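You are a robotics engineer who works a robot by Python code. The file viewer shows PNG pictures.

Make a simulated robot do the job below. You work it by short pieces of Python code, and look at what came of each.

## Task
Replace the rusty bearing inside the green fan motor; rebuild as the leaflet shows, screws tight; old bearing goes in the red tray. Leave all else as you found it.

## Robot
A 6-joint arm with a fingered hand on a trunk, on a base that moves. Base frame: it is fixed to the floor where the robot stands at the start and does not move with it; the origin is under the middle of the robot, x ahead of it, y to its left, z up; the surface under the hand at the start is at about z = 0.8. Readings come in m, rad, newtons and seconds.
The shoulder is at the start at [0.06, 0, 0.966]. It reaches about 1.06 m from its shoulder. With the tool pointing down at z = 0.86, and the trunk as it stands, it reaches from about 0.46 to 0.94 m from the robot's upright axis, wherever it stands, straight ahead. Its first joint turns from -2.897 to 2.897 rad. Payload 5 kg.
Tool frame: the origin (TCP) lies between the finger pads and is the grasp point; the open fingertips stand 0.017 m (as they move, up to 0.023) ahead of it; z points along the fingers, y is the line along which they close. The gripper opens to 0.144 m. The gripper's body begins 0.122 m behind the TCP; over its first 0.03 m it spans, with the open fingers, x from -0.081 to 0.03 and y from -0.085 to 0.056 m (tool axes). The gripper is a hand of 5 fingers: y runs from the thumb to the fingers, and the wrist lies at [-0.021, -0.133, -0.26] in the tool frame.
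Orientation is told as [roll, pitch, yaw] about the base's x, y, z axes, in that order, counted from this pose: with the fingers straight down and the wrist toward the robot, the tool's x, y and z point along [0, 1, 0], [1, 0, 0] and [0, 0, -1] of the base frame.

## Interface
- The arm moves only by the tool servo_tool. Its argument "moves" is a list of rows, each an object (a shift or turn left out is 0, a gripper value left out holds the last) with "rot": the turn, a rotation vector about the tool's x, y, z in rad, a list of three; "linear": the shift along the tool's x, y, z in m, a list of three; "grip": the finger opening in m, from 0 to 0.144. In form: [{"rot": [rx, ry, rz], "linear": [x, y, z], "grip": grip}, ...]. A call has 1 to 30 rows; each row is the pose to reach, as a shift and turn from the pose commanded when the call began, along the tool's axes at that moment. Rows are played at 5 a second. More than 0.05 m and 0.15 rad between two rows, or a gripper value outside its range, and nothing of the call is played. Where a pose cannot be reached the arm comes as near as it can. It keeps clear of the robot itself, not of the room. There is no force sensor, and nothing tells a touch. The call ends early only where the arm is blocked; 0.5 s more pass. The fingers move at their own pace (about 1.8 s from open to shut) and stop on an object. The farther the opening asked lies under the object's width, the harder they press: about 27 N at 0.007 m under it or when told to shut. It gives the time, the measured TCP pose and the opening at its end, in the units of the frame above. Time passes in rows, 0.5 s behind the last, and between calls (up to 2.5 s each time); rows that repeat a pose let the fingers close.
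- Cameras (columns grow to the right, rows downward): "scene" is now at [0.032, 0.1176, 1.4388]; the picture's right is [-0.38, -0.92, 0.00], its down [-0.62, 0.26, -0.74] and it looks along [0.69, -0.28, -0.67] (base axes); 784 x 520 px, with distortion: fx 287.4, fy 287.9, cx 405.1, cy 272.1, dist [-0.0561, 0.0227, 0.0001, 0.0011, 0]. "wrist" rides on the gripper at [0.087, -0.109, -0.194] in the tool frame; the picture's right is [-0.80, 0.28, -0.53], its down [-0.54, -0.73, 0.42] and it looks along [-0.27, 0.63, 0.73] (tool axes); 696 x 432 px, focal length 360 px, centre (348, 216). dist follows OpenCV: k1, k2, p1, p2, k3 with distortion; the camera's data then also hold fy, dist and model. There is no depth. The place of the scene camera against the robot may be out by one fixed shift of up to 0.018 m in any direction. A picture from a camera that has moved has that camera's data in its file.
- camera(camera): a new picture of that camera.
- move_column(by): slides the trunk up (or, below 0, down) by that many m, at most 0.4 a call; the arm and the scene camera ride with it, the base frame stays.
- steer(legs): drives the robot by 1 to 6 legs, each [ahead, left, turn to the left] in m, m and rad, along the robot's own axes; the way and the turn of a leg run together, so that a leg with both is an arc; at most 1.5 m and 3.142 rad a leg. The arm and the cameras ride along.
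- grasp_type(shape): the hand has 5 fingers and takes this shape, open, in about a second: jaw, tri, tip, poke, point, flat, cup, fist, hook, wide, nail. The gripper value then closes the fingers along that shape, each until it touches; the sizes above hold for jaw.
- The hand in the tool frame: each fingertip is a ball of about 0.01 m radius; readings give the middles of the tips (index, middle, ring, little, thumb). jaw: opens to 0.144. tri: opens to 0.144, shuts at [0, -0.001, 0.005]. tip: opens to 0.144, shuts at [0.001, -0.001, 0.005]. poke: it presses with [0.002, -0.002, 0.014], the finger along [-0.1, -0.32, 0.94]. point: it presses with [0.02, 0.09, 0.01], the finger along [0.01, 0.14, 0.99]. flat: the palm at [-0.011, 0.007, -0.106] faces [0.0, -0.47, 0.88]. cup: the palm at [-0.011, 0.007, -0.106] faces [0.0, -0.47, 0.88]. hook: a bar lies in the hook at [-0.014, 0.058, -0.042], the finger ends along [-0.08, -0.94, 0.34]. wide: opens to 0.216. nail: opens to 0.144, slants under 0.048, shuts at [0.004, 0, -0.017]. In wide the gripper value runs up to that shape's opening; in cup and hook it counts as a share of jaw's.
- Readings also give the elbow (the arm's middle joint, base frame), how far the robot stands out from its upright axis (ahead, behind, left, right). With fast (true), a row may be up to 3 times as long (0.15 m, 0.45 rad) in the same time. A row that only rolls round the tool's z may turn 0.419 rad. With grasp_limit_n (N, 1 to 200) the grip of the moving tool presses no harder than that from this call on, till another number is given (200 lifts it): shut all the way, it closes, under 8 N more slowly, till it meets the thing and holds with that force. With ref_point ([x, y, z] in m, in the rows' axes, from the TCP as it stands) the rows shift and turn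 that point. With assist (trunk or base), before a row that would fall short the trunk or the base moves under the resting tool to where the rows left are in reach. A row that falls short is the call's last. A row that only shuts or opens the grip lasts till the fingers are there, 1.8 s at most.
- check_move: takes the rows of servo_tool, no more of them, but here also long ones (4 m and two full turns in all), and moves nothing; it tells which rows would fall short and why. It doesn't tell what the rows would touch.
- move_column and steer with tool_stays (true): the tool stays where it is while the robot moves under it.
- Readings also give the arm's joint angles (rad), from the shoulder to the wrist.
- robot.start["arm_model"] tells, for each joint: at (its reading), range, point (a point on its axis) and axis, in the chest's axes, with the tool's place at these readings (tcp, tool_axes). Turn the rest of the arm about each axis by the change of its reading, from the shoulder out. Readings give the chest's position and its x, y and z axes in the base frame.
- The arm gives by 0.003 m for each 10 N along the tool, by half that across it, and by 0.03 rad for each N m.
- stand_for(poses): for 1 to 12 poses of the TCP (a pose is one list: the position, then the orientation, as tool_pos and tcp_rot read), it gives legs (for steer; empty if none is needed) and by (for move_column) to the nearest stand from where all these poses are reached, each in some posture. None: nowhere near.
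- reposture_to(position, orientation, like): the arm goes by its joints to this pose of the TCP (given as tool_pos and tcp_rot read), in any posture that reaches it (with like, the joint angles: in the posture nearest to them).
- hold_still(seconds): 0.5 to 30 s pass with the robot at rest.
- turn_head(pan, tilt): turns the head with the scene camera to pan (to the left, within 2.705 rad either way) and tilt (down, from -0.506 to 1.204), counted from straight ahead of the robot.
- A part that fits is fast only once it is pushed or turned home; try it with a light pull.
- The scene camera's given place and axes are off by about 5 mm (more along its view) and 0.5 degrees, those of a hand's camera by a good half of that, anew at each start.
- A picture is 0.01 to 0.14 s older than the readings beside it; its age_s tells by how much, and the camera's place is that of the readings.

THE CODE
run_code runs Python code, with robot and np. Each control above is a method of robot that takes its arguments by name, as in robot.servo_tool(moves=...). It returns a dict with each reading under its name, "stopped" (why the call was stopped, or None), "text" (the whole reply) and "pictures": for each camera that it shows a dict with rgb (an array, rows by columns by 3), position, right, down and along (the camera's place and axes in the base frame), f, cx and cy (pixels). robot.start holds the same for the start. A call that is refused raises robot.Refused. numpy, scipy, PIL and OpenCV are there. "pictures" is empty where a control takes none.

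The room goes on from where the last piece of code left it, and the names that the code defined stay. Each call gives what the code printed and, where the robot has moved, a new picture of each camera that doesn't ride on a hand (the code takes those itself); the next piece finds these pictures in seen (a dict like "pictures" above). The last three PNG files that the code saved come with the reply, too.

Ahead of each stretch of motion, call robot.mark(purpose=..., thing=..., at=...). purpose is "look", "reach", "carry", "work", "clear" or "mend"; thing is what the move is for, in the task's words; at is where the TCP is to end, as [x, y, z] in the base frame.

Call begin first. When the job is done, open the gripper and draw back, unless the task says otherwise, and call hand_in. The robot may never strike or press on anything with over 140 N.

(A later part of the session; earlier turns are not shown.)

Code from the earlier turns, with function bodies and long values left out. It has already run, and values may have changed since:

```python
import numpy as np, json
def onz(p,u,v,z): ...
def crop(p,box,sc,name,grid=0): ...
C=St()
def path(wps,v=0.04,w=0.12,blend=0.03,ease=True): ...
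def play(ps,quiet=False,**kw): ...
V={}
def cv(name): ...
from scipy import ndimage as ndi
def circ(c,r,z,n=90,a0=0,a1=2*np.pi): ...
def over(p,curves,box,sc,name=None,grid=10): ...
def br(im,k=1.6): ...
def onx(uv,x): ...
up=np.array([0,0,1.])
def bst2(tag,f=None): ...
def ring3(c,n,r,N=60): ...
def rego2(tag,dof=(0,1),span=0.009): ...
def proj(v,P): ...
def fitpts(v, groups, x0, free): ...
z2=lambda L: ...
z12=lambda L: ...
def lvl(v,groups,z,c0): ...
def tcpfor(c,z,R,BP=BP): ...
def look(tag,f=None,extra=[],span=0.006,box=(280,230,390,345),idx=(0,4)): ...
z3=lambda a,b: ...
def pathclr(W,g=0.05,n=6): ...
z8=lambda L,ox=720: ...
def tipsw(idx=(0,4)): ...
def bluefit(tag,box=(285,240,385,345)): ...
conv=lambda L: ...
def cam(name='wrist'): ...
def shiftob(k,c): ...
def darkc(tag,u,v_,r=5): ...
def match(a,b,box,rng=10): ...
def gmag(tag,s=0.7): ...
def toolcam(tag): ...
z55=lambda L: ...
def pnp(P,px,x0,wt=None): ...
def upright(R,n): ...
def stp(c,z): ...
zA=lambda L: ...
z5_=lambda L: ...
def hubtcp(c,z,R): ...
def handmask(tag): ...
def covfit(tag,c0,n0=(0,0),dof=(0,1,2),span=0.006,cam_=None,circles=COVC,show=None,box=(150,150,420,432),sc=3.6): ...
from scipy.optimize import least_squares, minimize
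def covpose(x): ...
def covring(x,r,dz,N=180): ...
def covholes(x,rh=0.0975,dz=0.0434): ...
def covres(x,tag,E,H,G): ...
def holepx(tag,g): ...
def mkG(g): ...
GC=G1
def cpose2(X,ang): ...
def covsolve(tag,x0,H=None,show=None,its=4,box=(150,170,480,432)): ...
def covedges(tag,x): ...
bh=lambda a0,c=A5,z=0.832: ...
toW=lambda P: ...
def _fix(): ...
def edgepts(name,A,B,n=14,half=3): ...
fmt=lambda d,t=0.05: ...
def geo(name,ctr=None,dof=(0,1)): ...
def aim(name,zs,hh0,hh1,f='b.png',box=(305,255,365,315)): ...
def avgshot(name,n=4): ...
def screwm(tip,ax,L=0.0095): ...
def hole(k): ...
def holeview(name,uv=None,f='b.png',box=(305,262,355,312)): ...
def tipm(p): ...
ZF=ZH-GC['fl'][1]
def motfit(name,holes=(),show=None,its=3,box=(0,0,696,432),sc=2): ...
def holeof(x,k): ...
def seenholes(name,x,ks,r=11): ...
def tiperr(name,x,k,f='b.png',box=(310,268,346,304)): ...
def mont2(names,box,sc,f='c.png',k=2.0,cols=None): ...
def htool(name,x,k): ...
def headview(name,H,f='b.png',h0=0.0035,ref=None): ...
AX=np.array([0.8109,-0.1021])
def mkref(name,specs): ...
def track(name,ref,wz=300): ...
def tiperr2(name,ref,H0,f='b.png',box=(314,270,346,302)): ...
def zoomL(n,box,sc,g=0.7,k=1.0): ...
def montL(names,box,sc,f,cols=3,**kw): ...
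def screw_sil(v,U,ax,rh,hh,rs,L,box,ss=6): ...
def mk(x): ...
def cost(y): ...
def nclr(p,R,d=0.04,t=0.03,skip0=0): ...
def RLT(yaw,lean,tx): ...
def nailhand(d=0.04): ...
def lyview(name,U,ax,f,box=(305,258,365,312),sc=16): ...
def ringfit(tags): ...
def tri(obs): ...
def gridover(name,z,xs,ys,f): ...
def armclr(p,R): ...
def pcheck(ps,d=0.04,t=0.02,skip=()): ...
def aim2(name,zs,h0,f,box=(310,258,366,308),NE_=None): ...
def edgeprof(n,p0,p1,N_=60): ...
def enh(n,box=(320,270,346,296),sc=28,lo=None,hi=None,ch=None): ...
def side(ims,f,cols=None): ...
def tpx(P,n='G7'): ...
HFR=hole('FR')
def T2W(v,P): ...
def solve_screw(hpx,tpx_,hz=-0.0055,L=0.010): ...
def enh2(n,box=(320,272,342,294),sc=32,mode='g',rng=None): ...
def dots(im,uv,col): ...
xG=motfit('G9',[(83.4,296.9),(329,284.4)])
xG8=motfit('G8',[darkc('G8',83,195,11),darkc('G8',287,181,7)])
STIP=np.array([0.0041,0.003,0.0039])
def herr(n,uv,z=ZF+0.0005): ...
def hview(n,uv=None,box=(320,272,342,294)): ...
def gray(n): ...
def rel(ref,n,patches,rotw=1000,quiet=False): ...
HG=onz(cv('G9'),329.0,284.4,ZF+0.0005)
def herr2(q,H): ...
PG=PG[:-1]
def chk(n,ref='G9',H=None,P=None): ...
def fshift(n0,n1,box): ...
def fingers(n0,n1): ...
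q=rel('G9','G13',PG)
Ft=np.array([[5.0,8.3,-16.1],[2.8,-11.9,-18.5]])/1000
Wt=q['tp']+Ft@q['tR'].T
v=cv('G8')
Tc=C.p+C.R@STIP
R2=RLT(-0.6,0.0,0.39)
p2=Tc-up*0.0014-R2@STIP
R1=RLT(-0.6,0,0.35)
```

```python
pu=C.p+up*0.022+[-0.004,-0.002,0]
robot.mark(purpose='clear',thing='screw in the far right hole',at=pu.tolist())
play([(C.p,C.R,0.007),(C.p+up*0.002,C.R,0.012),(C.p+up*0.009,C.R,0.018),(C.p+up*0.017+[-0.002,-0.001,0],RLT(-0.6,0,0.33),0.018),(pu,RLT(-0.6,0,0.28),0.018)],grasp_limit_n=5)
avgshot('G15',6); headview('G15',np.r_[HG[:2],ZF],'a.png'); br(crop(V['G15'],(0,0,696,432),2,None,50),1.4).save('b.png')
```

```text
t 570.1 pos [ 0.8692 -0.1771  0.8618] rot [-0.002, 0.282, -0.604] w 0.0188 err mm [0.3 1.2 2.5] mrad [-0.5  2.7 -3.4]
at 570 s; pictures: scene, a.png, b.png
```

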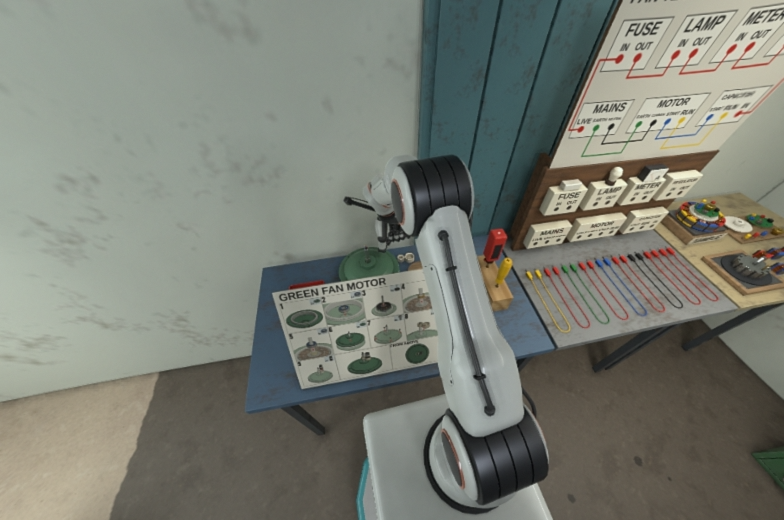

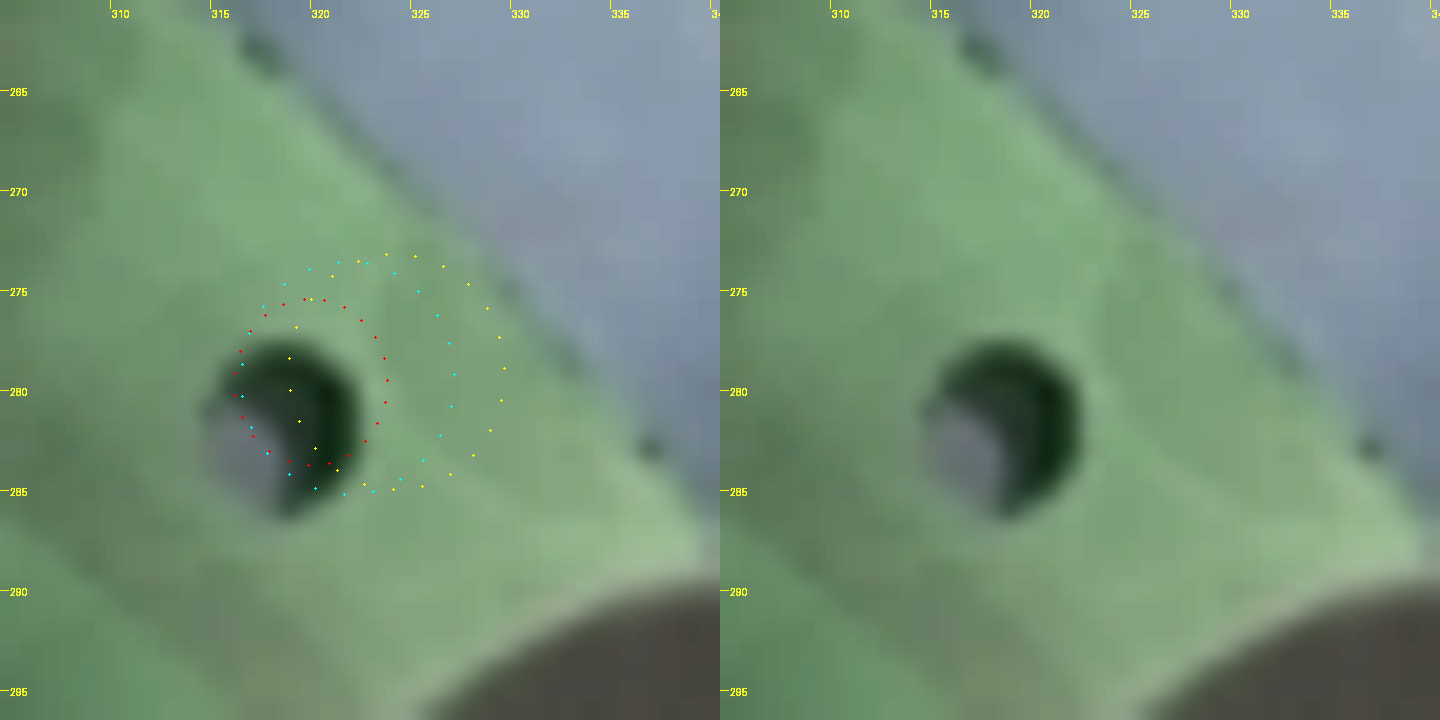

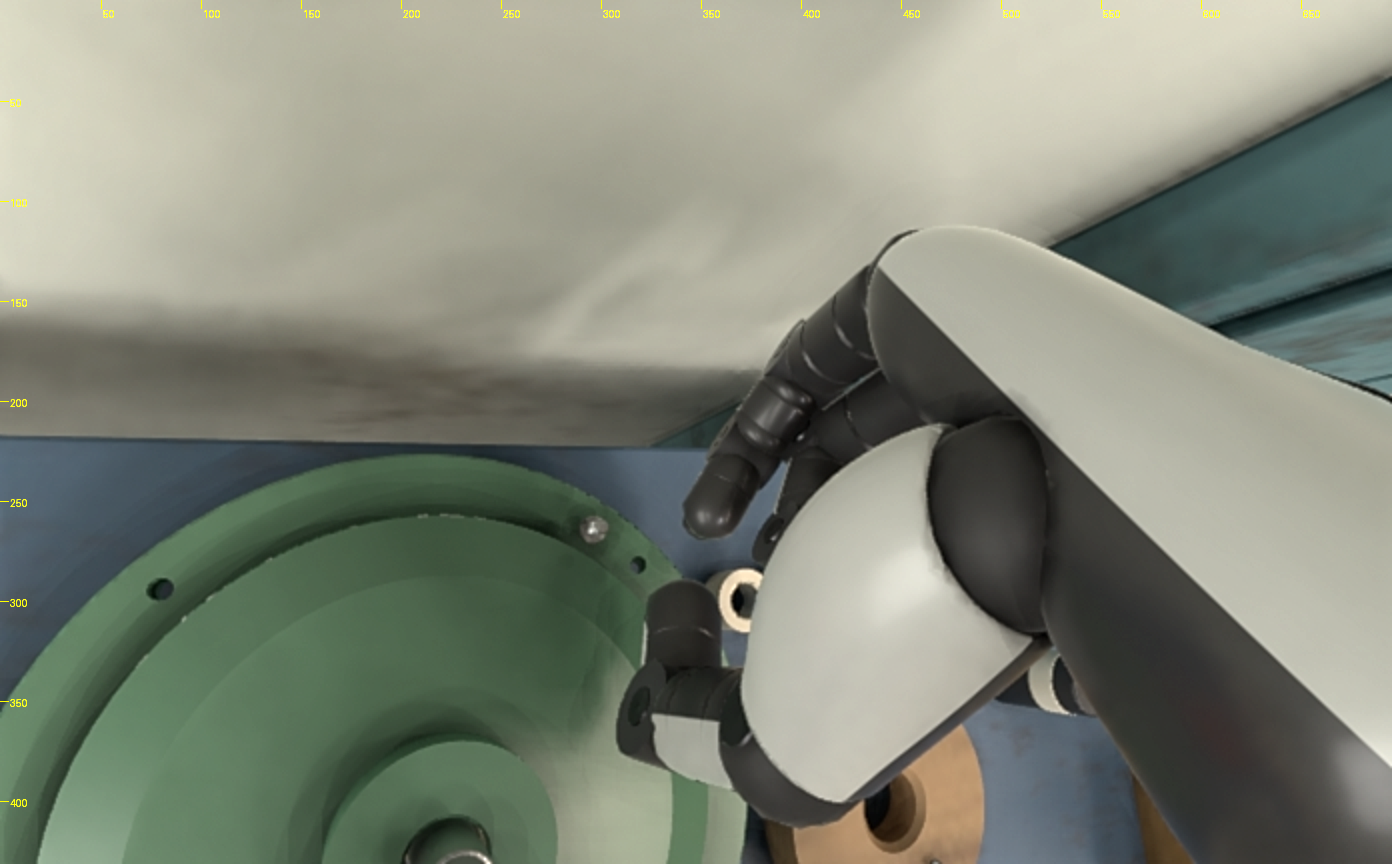

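```python
avgshot('G15',12)
side([enh2('G15',(280,248,312,280),24,'c'),enh('G15',(280,248,312,280),24,10,150)],'a.png')
v=cv('G15'); print(onz(v,296,263.5,ZF+0.004),onz(v,318.5,282,ZF))
```

```text
[ 0.8891 -0.1559  0.8427] [ 0.8752 -0.1726  0.8387]
at 570 s; pictures: a.png
```

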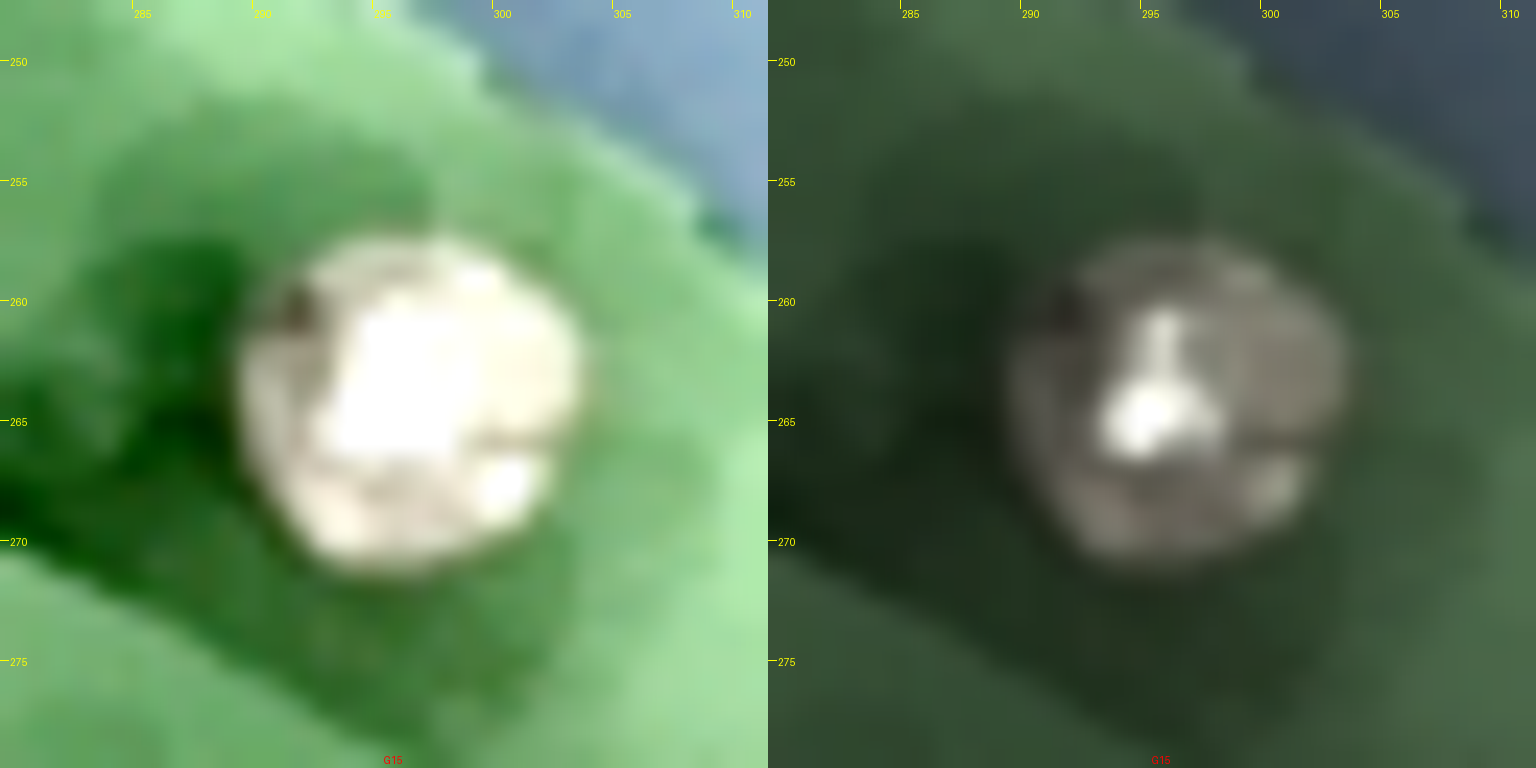

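```python
side([enh2(n,(285,245,365,305),6,'c',(np.log(15),np.log(130))) for n in ('G9','G10','G11','G12','G13','G14')],'a.png',3)
side([enh2(n,(322,268,350,296),17,'c',(np.log(14),np.log(70))) for n in ('G4','G10','G11','G12','G13','G14')],'b.png',3)
```

```text
at 570 s; pictures: a.png, b.png
```

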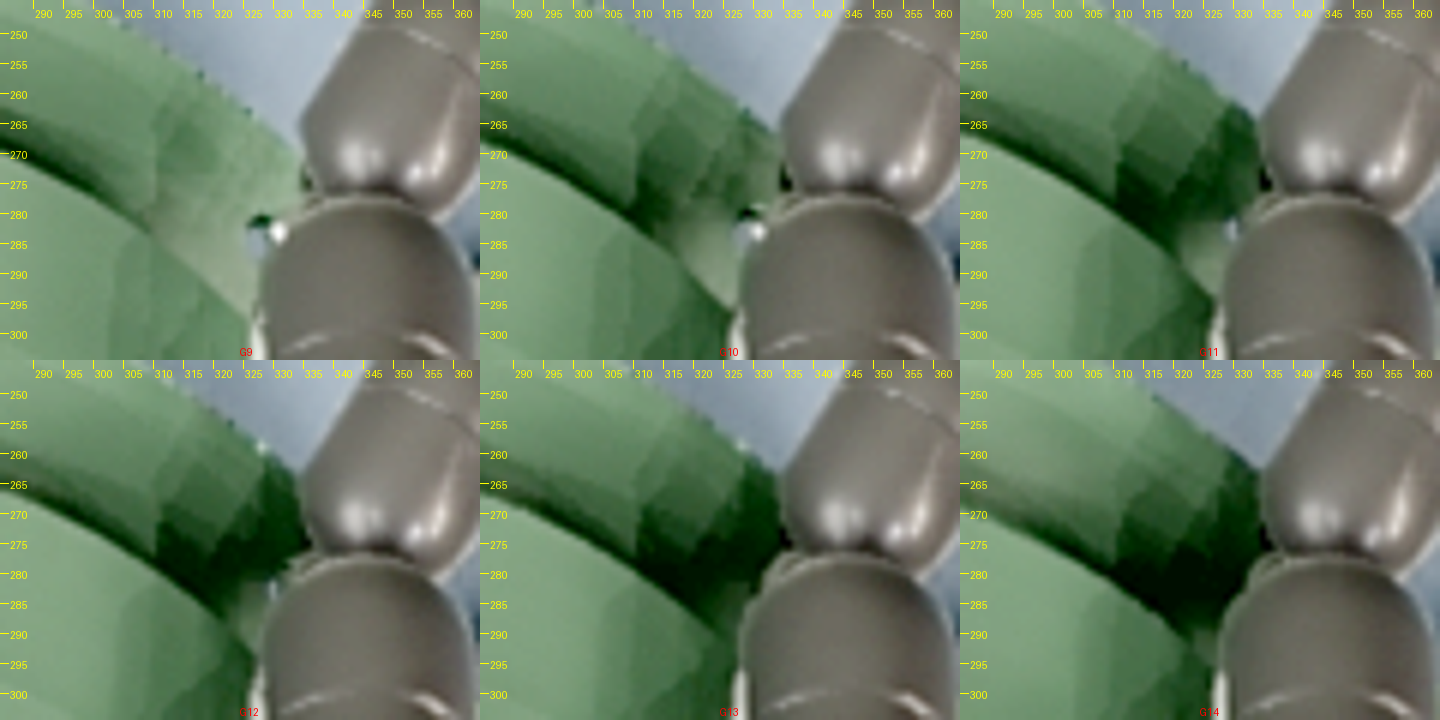

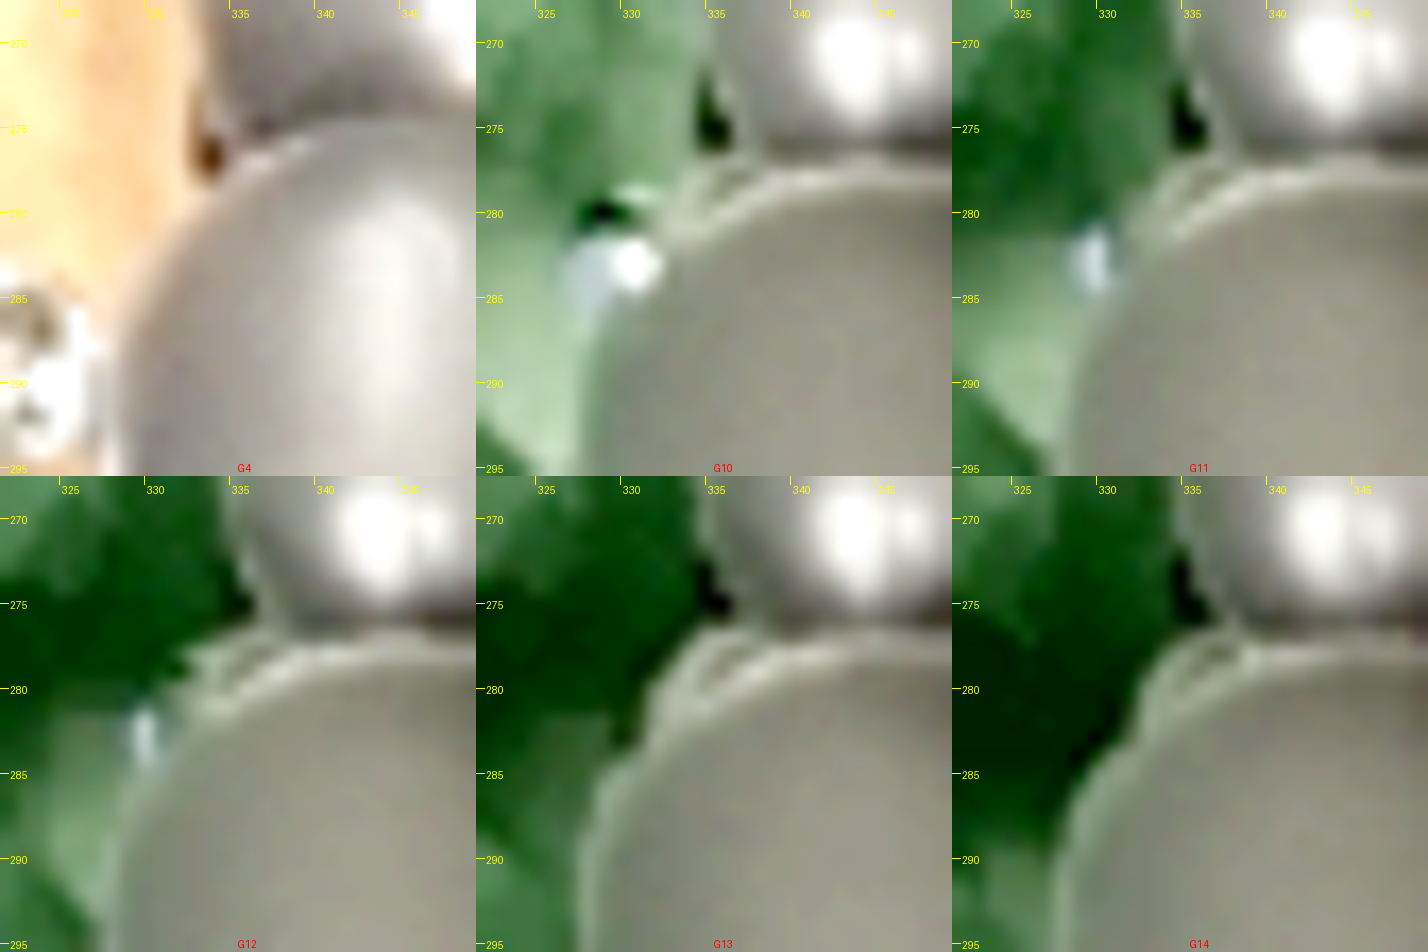

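```python
names=['D3','D4','D5','D6','D7','D8','D9','D10','D11','D12','D13','E3','E4','E5','E6','E7','E8','E9','E10','E11','E12','E13','E14','F0','F1','F2','F3','F4','F5','F6']
print([(n,V[n]['w']) for n in names])
side([enh2(n,(314,268,346,300),8,'c',(np.log(18),np.log(170))) for n in names],'a.png',6)
```

```text
[('D3', 0.0004), ('D4', 0.0004), ('D5', 0.0004), ('D6', 0.0004), ('D7', 0.0004), ('D8', 0.0004), ('D9', 0.0004), ('D10', 0.0004), ('D11', 0.0004), ('D12', 0.0004), ('D13', 0.0182), ('E3', 0.0), ('E4', 0.0), ('E5', 0.0), ('E6', 0.0008), ('E7', 0.0005), ('E8', 0.0006), ('E9', 0.0008), ('E10', 0.0008), ('E11', 0.0004), ('E12', 0.0), ('E13', 0.0155), ('E14', 0.0155), ('F0', 0.0158), ('F1', 0.0158), ('F2', 0.0158), ('F3', 0.003), ('F4', 0.0028), ('F5', 0.0028), ('F6', 0.0163)]
at 570 s; pictures: a.png
```

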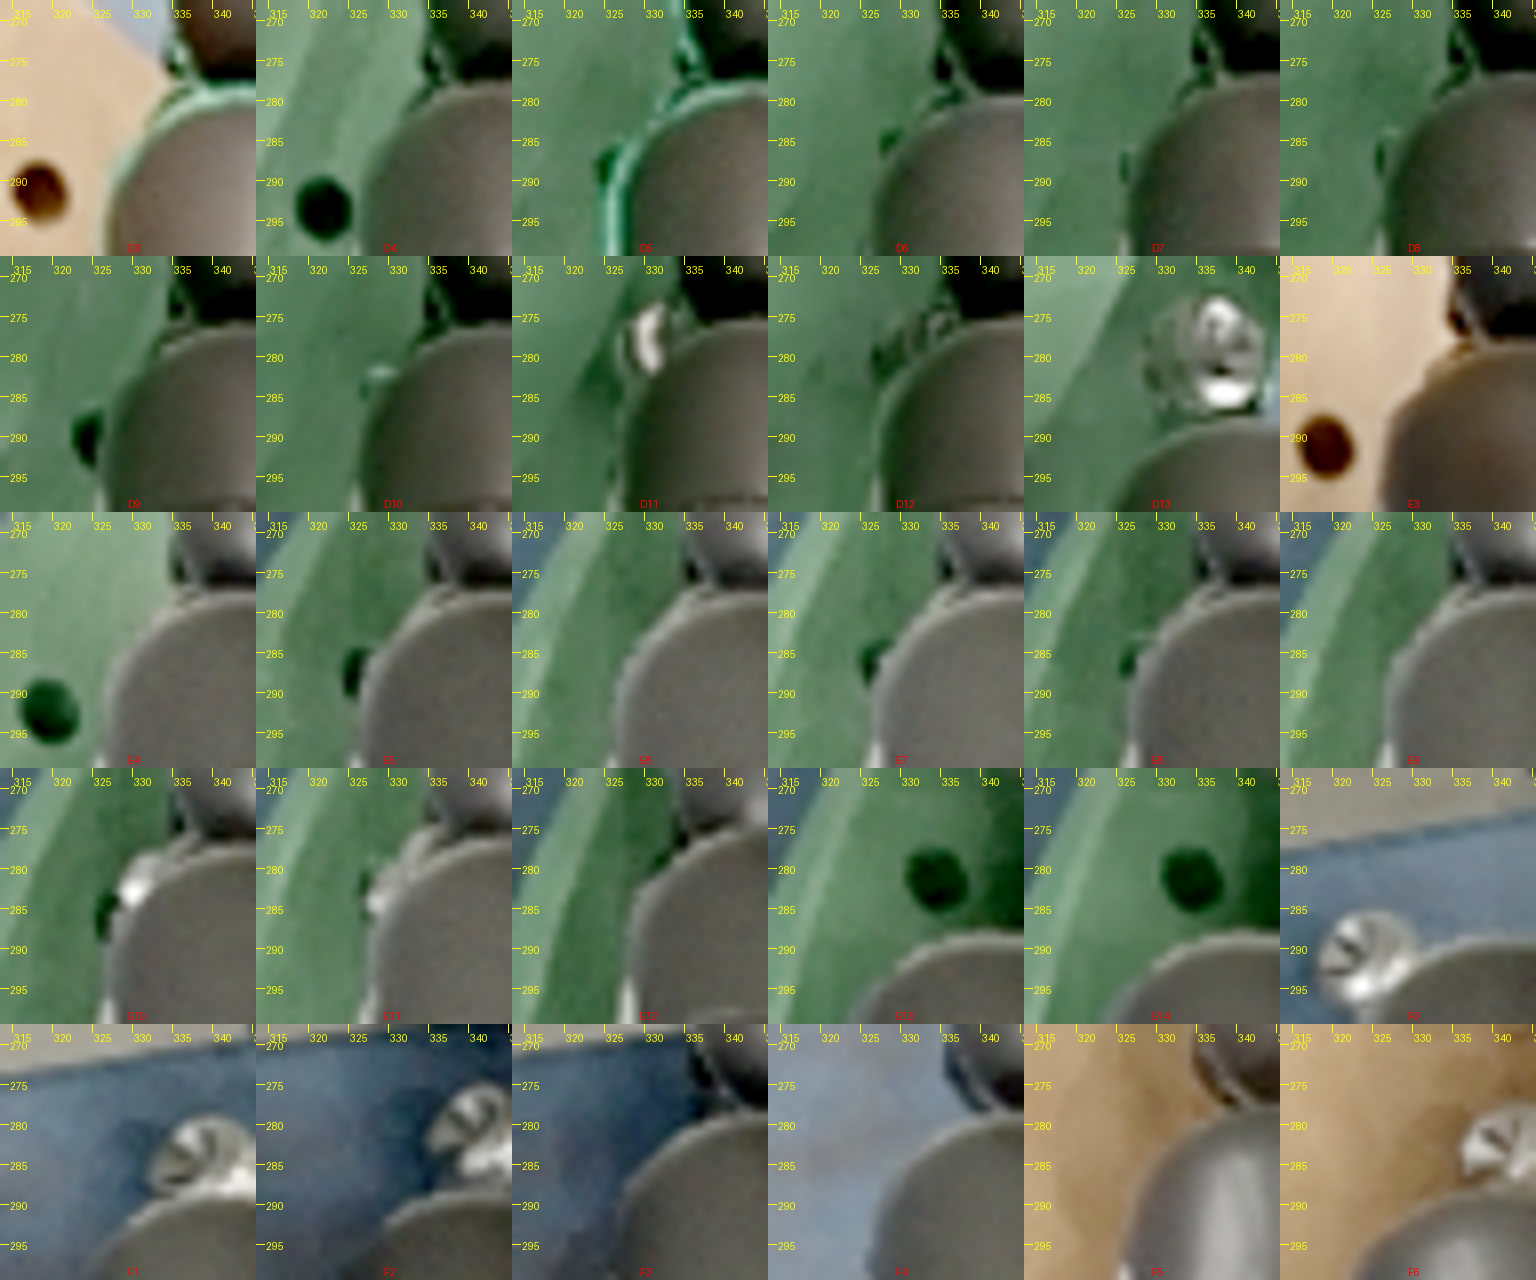

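```python
v=cv('G15'); xG15=motfit('G15',[(79.5,294.2),(318.4,282.0)])
box=np.array([284,252,308,276]); a=V['G15']['rgb'].astype(float)[box[1]:box[3],box[0]:box[2]]; gr=(a[...,1]-(a[...,0]+a[...,2])/2)/a.mean(2); obs=np.clip((0.30-gr)/0.27,0,1)
zf=xG15[2]-GC['fl'][1]; zf=(zf+ZF)/2
from scipy.optimize import minimize
def cost(y): return ((ndi.gaussian_filter(screw_sil(v,np.array([y[0]/1000,y[1]/1000,zf+0.004]),up,y[2]/1000,.004,.0025,.008,box),.6)-obs)[3:-3,3:-3]**2).sum()
o=minimize(cost,[889,-155.9,4.3],method='Nelder-Mead',options=dict(initial_simplex=np.array([[889,-155.9,4.3],[890,-155.9,4.3],[889,-155,4.3],[889,-155.9,4.6]]))); print(o.x,o.fun,zf)
Hh=onz(v,318.4,282,zf); PB=np.r_[o.x[:2]/1000-Hh[:2]+HFR[:2],ZF]; print('B',PB,'r',np.linalg.norm(PB[:2]-AX))
NB=np.array([0.005,-0.0008,-0.0042])
res=[]
for yaw in (0.6,0.75,0.9,1.05):
  for lean in (0.05,0.15,0.25):
    row=[]
    for tx in (-0.25,-0.15,-0.05):
        R=RLT(yaw,lean,tx); p=PB+up*0.009-R@NB; c=nclr(p,R,0.032,1); c2=nclr(p,R,0.022,1); cam_=p+R@np.array([0.087,-0.109,-0.194]); los=cam_-PB; inward=-(los[:2]@(PB[:2]-AX))/0.095/los[2]
        row.append('tx%5.2f: w%3d d%3d/%3d v%.2f'%(tx,c['wall'][0]*1000,c['dome'][0]*1000,c2['dome'][0]*1000,inward))
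    print(yaw,lean,' | '.join(row))
```

```text
G15 motor [ 0.8097 -0.1004  0.8814 -0.8352] rms 0.39 [65, 56, 31] hole res [-0.81 -0.16  0.93 -0.06]
[ 888.6091 -156.2669    4.6457] 1.6928448758178054 0.8392964703863184
B [ 0.8901 -0.1581  0.8387] r 0.09696579907265712
0.6 0.05 tx-0.25: w 17 d  1/  3 v0.86 | tx-0.15: w  8 d  3/  4 v0.76 | tx-0.05: w  0 d  4/  5 v0.68
0.6 0.15 tx-0.25: w 25 d  1/  2 v1.01 | tx-0.15: w 16 d  2/  3 v0.90 | tx-0.05: w  7 d  3/  4 v0.81
0.6 0.25 tx-0.25: w 32 d  0/  1 v1.19 | tx-0.15: w 24 d  1/  2 v1.06 | tx-0.05: w 14 d  3/  3 v0.97
0.75 0.05 tx-0.25: w 12 d  3/  4 v0.75 | tx-0.15: w  4 d  4/  5 v0.67 | tx-0.05: w -3 d  5/  6 v0.61
0.75 0.15 tx-0.25: w 21 d  2/  3 v0.89 | tx-0.15: w 13 d  3/  4 v0.81 | tx-0.05: w  4 d  5/  5 v0.74
0.75 0.25 tx-0.25: w 30 d  2/  3 v1.06 | tx-0.15: w 21 d  3/  3 v0.97 | tx-0.05: w 14 d  4/  4 v0.89
0.9 0.05 tx-0.25: w  7 d  5/  5 v0.62 | tx-0.15: w  1 d  6/  6 v0.57 | tx-0.05: w -6 d  7/  7 v0.53
0.9 0.15 tx-0.25: w 18 d  4/  5 v0.76 | tx-0.15: w 10 d  5/  5 v0.70 | tx-0.05: w  4 d  6/  6 v0.66
0.9 0.25 tx-0.25: w 27 d  4/  4 v0.92 | tx-0.15: w 21 d  4/  5 v0.85 | tx-0.05: w 13 d  5/  5 v0.80
1.05 0.05 tx-0.25: w  5 d  7/  7 v0.47 | tx-0.15: w -1 d  7/  6 v0.45 | tx-0.05: w -6 d  6/  6 v0.43
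1.05 0.15 tx-0.25: w 15 d  7/  6 v0.60 | tx-0.15: w 10 d  6/  5 v0.57 | tx-0.05: w  4 d  5/  5 v0.55
1.05 0.25 tx-0.25: w 26 d  6/  5 v0.75 | tx-0.15: w 21 d  5/  5 v0.71 | tx-0.05: w 15 d  4/  4 v0.69
at 570 s; pictures: none, as the robot has not moved
```

```python
RB=RLT(0.9,0.2,-0.1); pB=PB+up*0.009-RB@NB
wp=[(np.array([0.876,-0.170,0.868]),RLT(0.1,0.12,0.03),0.014),(pB+up*0.016+[-0.003,-0.002,0],RB,0.014),(pB+up*0.008,RB,0.014)]
ps=path(wp,v=0.012,w=0.12,blend=0.006); o,t_=pcheck(ps,d=0.035,t=0.03)
if min([x[0] for k,x in o.items()]+[1])>0.007 and 'every row' in t_:
    robot.mark(purpose='mend',thing='screw that toppled onto the flange',at=pB.tolist())
    play(ps,grasp_limit_n=5); avgshot('H0',8); tipsw()
    v=cv('H0'); N=v['tp']+v['tR']@NB; print(N)
    br(over(v,[circ(N[:2],.0045,ZF,24),circ(N[:2],.0045,ZF+.004,24),circ(N[:2],.0025,ZF+.012,16)],(300,258,356,308),16,None,5),1.8).save('a.png'); br(crop(V['H0'],(0,0,696,432),2,None,50),1.4).save('b.png')
```

```text
16 {'wall': (0.012, [0.895, -0.161, 0.853]), 'dome': (0.012, [0.895, -0.161, 0.853])} every row is in reach
t 574.4 pos [ 0.895  -0.1604  0.8543] rot [-0.202, -0.096, 0.917] w 0.0136 err mm [-0.3  0.3  1.6] mrad [-2.2  0.4 -3. ] 
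tips [[899.8, -142.5, 870.4], [877.9, -171.6, 869.2]] tool [[4.1, 18.6, -15.5], [3.3, -17.8, -17.7]]
[ 0.8891 -0.158   0.8563]
at 574 s; pictures: scene, a.png, b.png
```

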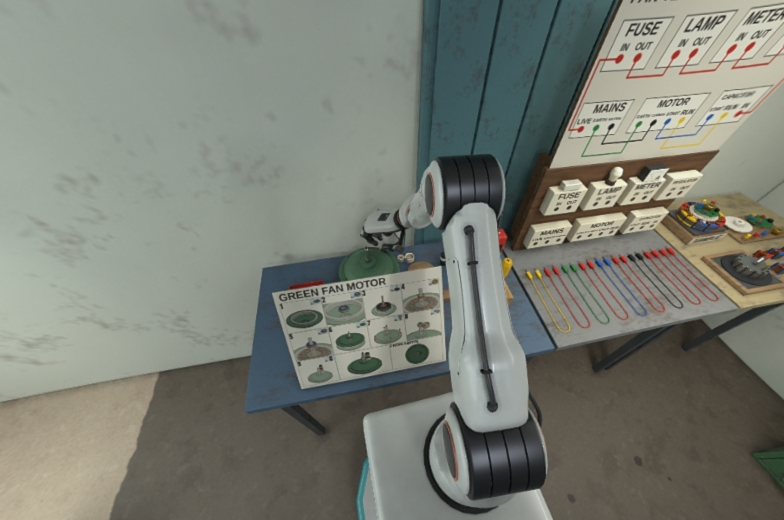

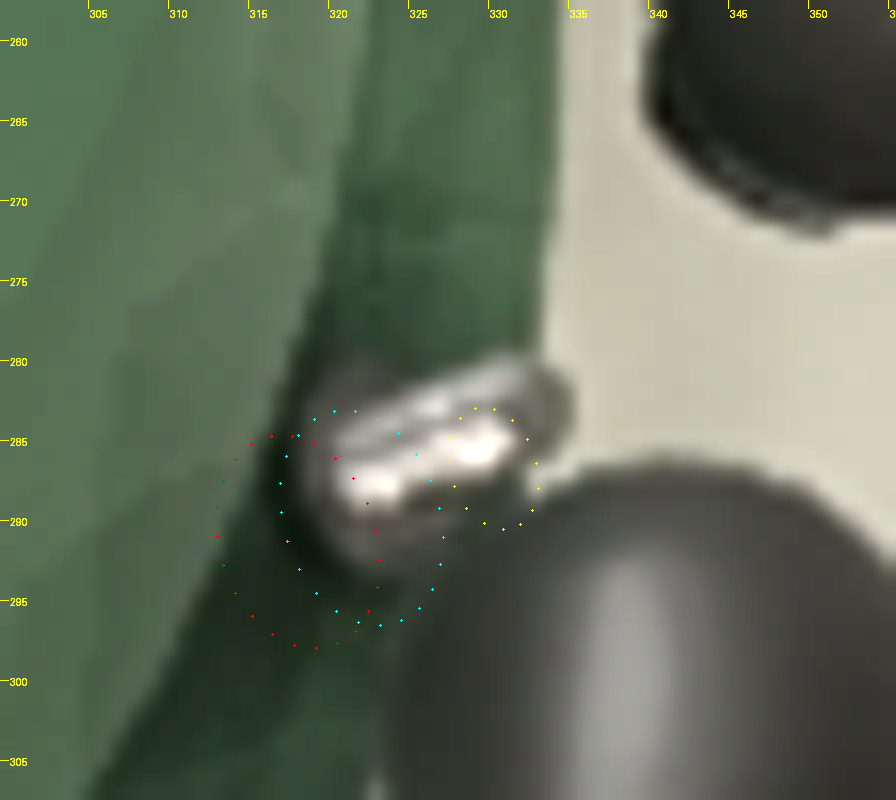

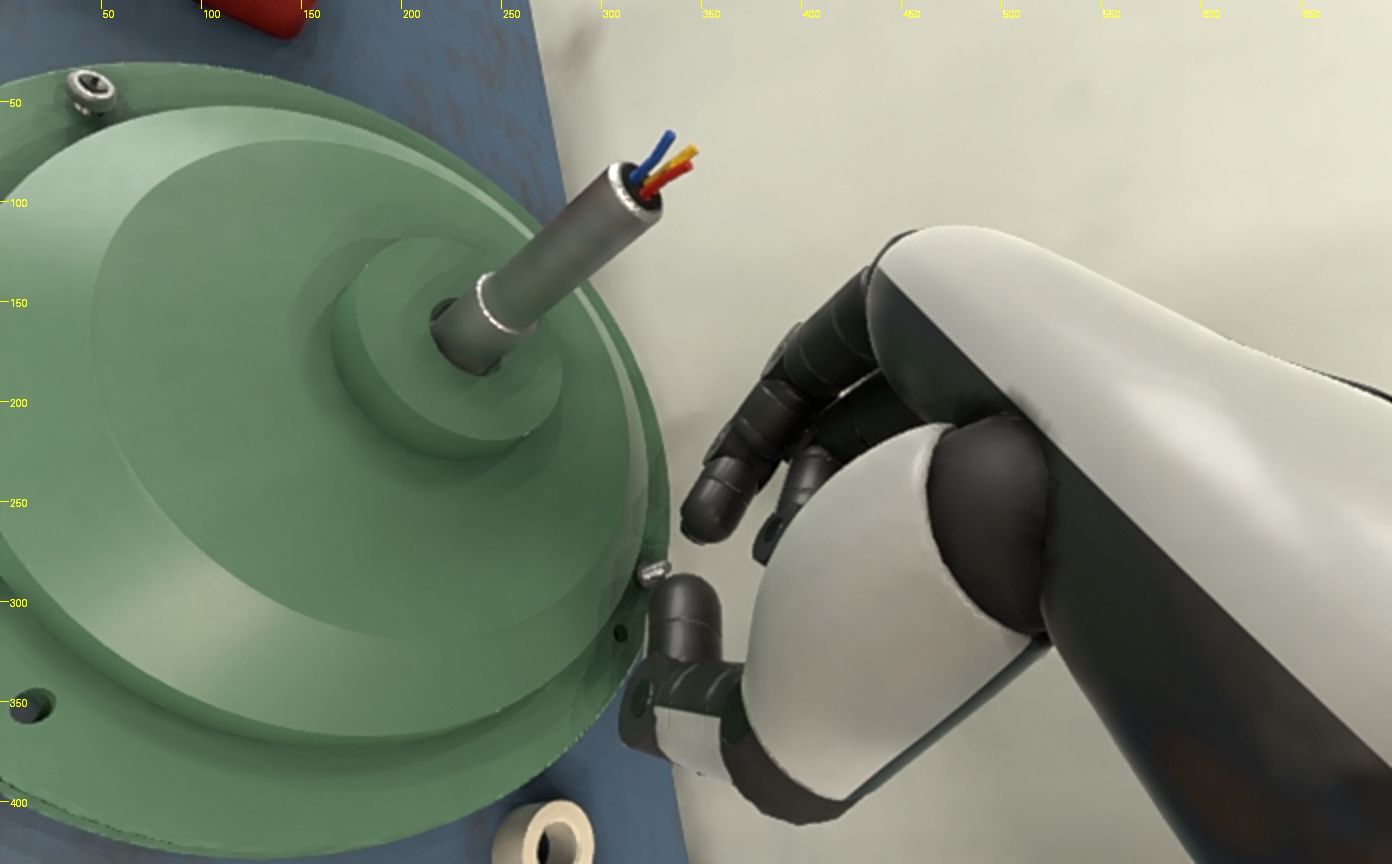

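```python
v=cv('H0'); xH=motfit('H0',[(15.3,351.3),(309.2,315.8)]); zf=xH[2]-GC['fl'][1]
U=onz(v,323.0,286.7,zf+0.0035); print(U,zf)
ims=[enh2('H0',(312,272,340,300),26,'c') for i in range(2)]
for P,r,col in ((U,.0046,(255,0,0)),(U+up*.008,.0025,(0,255,0)),(U+up*.010,.0025,(0,255,255)),(U,.0025,(0,255,0))): dots(ims[1],proj(v,ring3(P,up,r,24)),col)
Hn=holeof(xH,'NL'); ims+= [enh2('H0',(25,25,65,65),18,'c') for i in range(2)]
for P,r,col in ((Hn,.0029,(255,0,0)),(Hn+up*.0035,.0046,(0,255,0)),(Hn+up*.007,.0046,(0,255,255))): dots(ims[3],proj(v,ring3(P,up,r,30)),col)
side(ims,'a.png',2)
```

```text
H0 motor [ 0.8117 -0.1007  0.8803 -0.8377] rms 0.46 [106, 166, 75] hole res [-0.04  0.21  0.19  0.96]
[ 0.8909 -0.1559  0.8423] 0.8387657875214775
at 574 s; pictures: a.png
```

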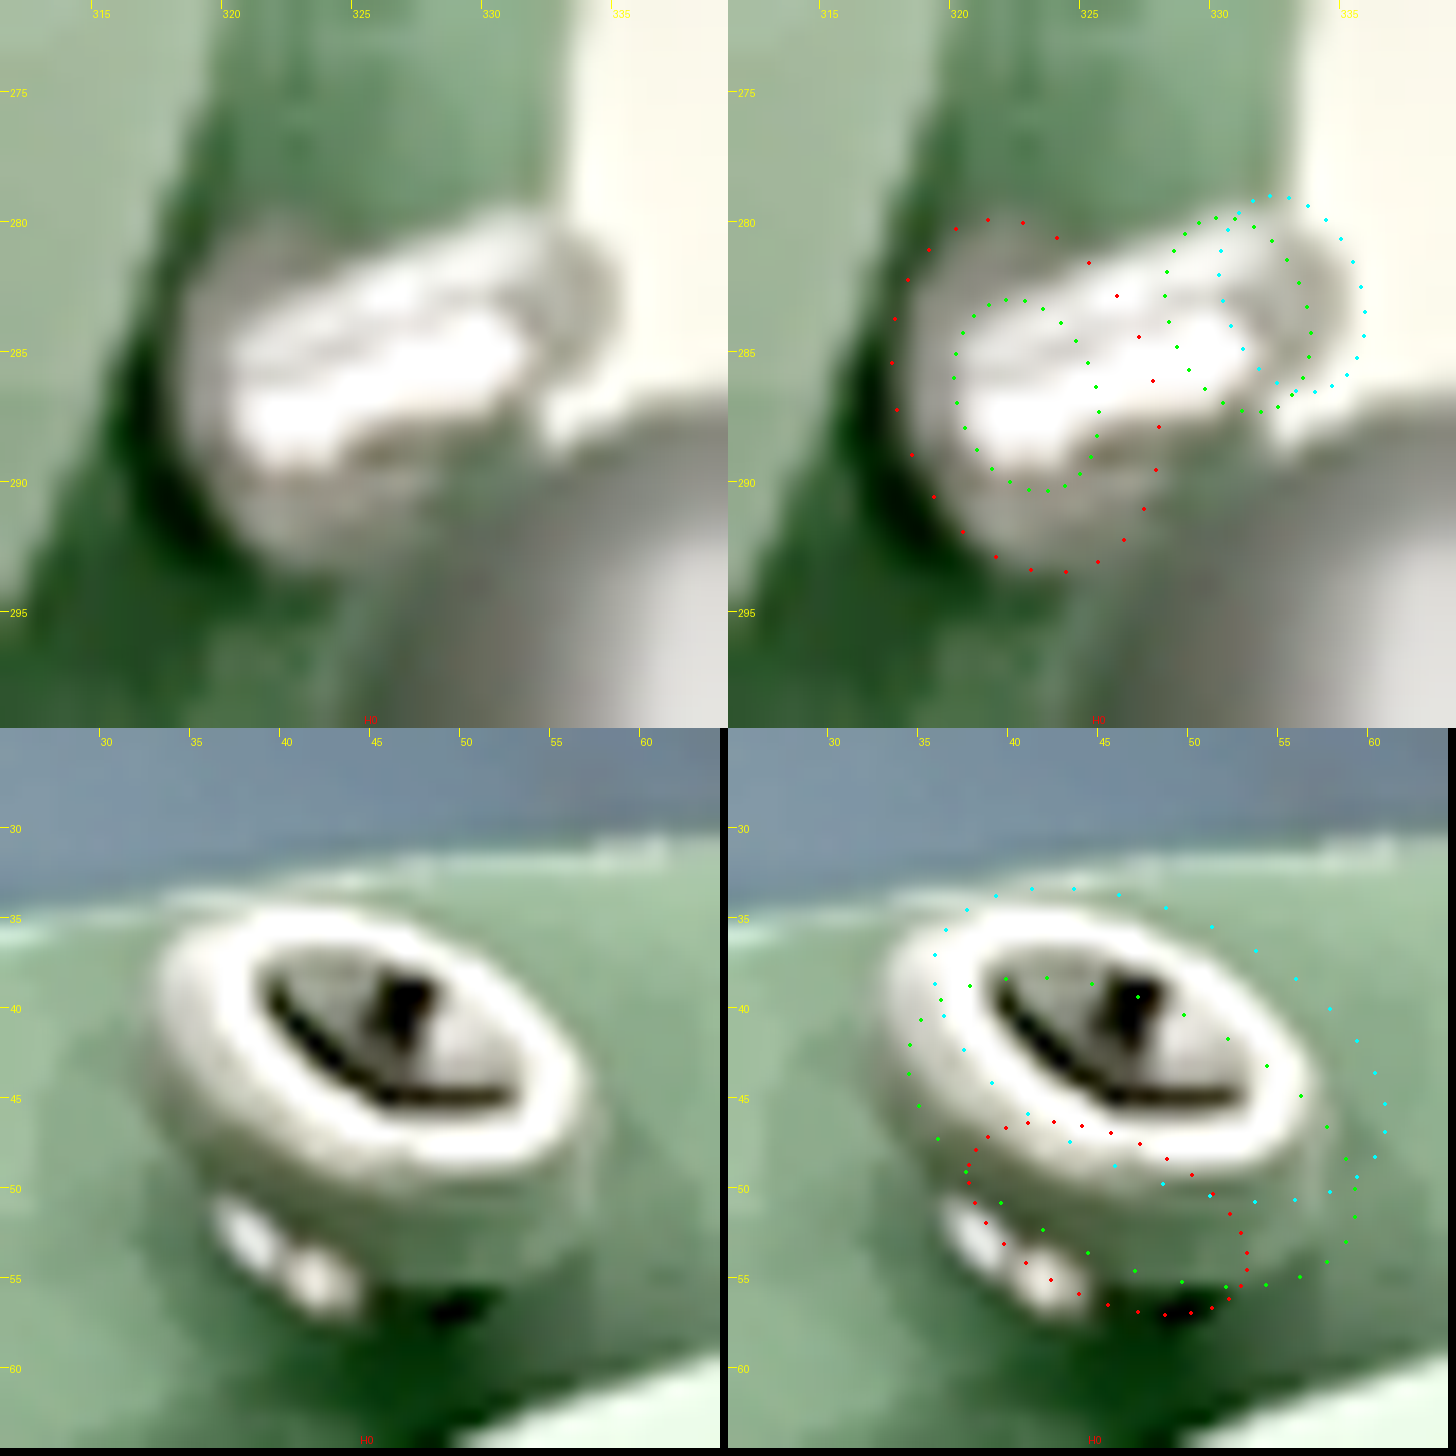

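```python
NB=np.array([0.0045,-0.0008,-0.0042]); N=v['tp']+v['tR']@NB; e=np.r_[U[:2]-N[:2],zf+0.0093-N[2]]; print(e*1000)
p1=C.p+e; print(nclr(p1,C.R,0.034,0.02))
robot.mark(purpose='mend',thing='screw that toppled onto the flange',at=p1.tolist())
play([(C.p+e*[1,1,0.35],C.R,0.014),(C.p+e*[1,1,0.8],C.R,0.014),(p1,C.R,0.014)],grasp_limit_n=5); avgshot('H1',4)
v=cv('H1'); N=v['tp']+v['tR']@NB; print(N)
br(over(v,[circ(N[:2],.0046,zf+.0036,24),circ(N[:2],.0025,zf+.0134,16)],(310,258,366,308),16,None,5),1.8).save('a.png')
```

```text
[ 1.405   2.3878 -8.2856]
{'wall': (0.011, 25), 'dome': (0.005, 1), 'table': (0.056, 5)}
t 575.2 pos [ 0.8957 -0.1589  0.8449] rot [-0.202, -0.096, 0.917] w 0.0136 err mm [-1.  -0.6  0.5] mrad [-2.2  0.4 -3. ] 
[ 0.8906 -0.157   0.8481]
at 575 s; pictures: scene, a.png
```

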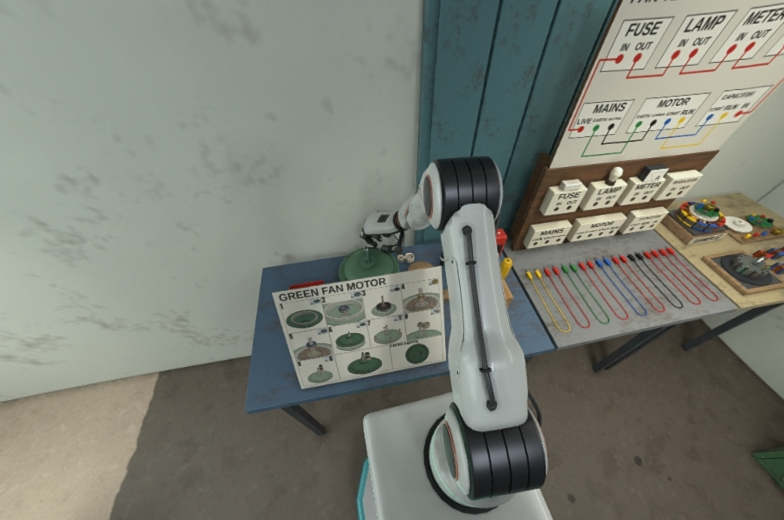

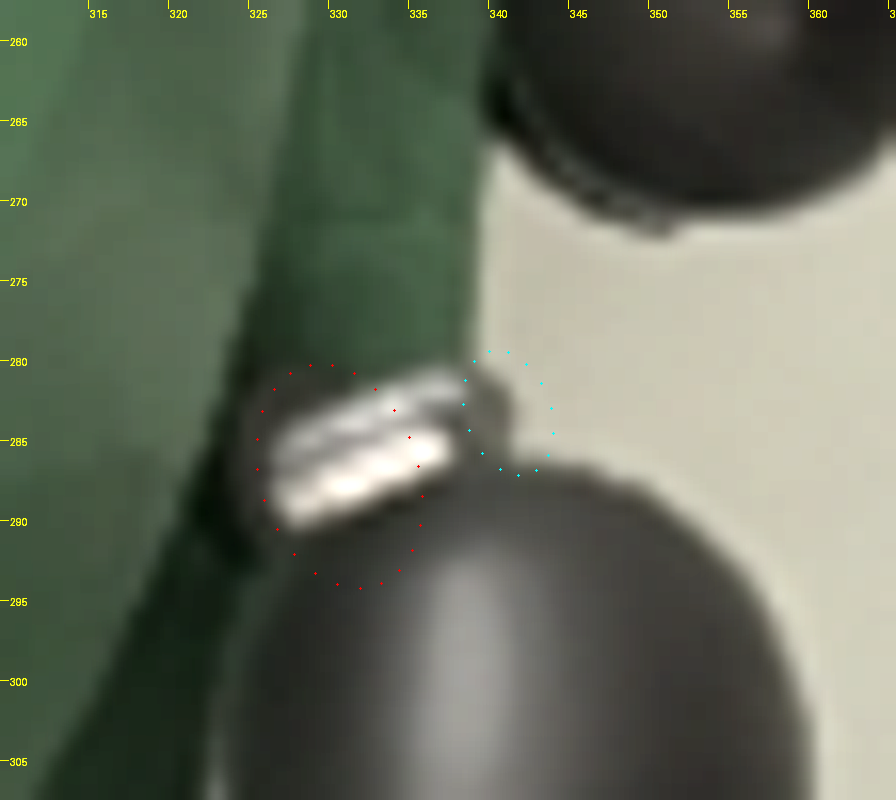

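```python
lx=np.r_[C.R[:2,0]/np.linalg.norm(C.R[:2,0]),0]; ly=np.r_[C.R[:2,1]/np.linalg.norm(C.R[:2,1]),0]
p1=C.p+lx*0.0005-ly*0.0003-up*0.001
play([(p1,C.R,0.014),(p1,C.R,0.0)],grasp_limit_n=5); avgshot('H2',4); tipsw()
play([(p1+up*0.005,C.R,0.0),(p1+up*0.013+[0,-0.001,0],C.R,0.0),(p1+up*0.02+[-0.002,-0.004,0],C.R,0.0)],grasp_limit_n=5); avgshot('H3',8); tipsw()
side([enh2(n,(310,264,350,304),18,'c',(np.log(18),np.log(200))) for n in ('H2','H3')],'a.png')
```

```text
t 576.5 pos [ 0.8972 -0.1585  0.8455] rot [-0.202, -0.098, 0.915] w 0.0002 err mm [ 1.1 -0.2  2.1] mrad [-0.6 -0.8 -5. ] 
tips [[895.4, -148.5, 859.8], [885.2, -163.8, 860.0]] tool [[4.7, 8.2, -14.8], [3.0, -10.0, -16.5]]
t 577.6 pos [ 0.8941 -0.1613  0.8642] rot [-0.202, -0.098, 0.915] w 0.0002 err mm [-0.   1.   0.8] mrad [-0.6 -0.8 -5. ] 
tips [[890.4, -151.1, 879.6], [881.0, -167.5, 880.0]] tool [[6.0, 7.3, -16.3], [3.0, -11.3, -18.0]]
at 578 s; pictures: scene, a.png
```

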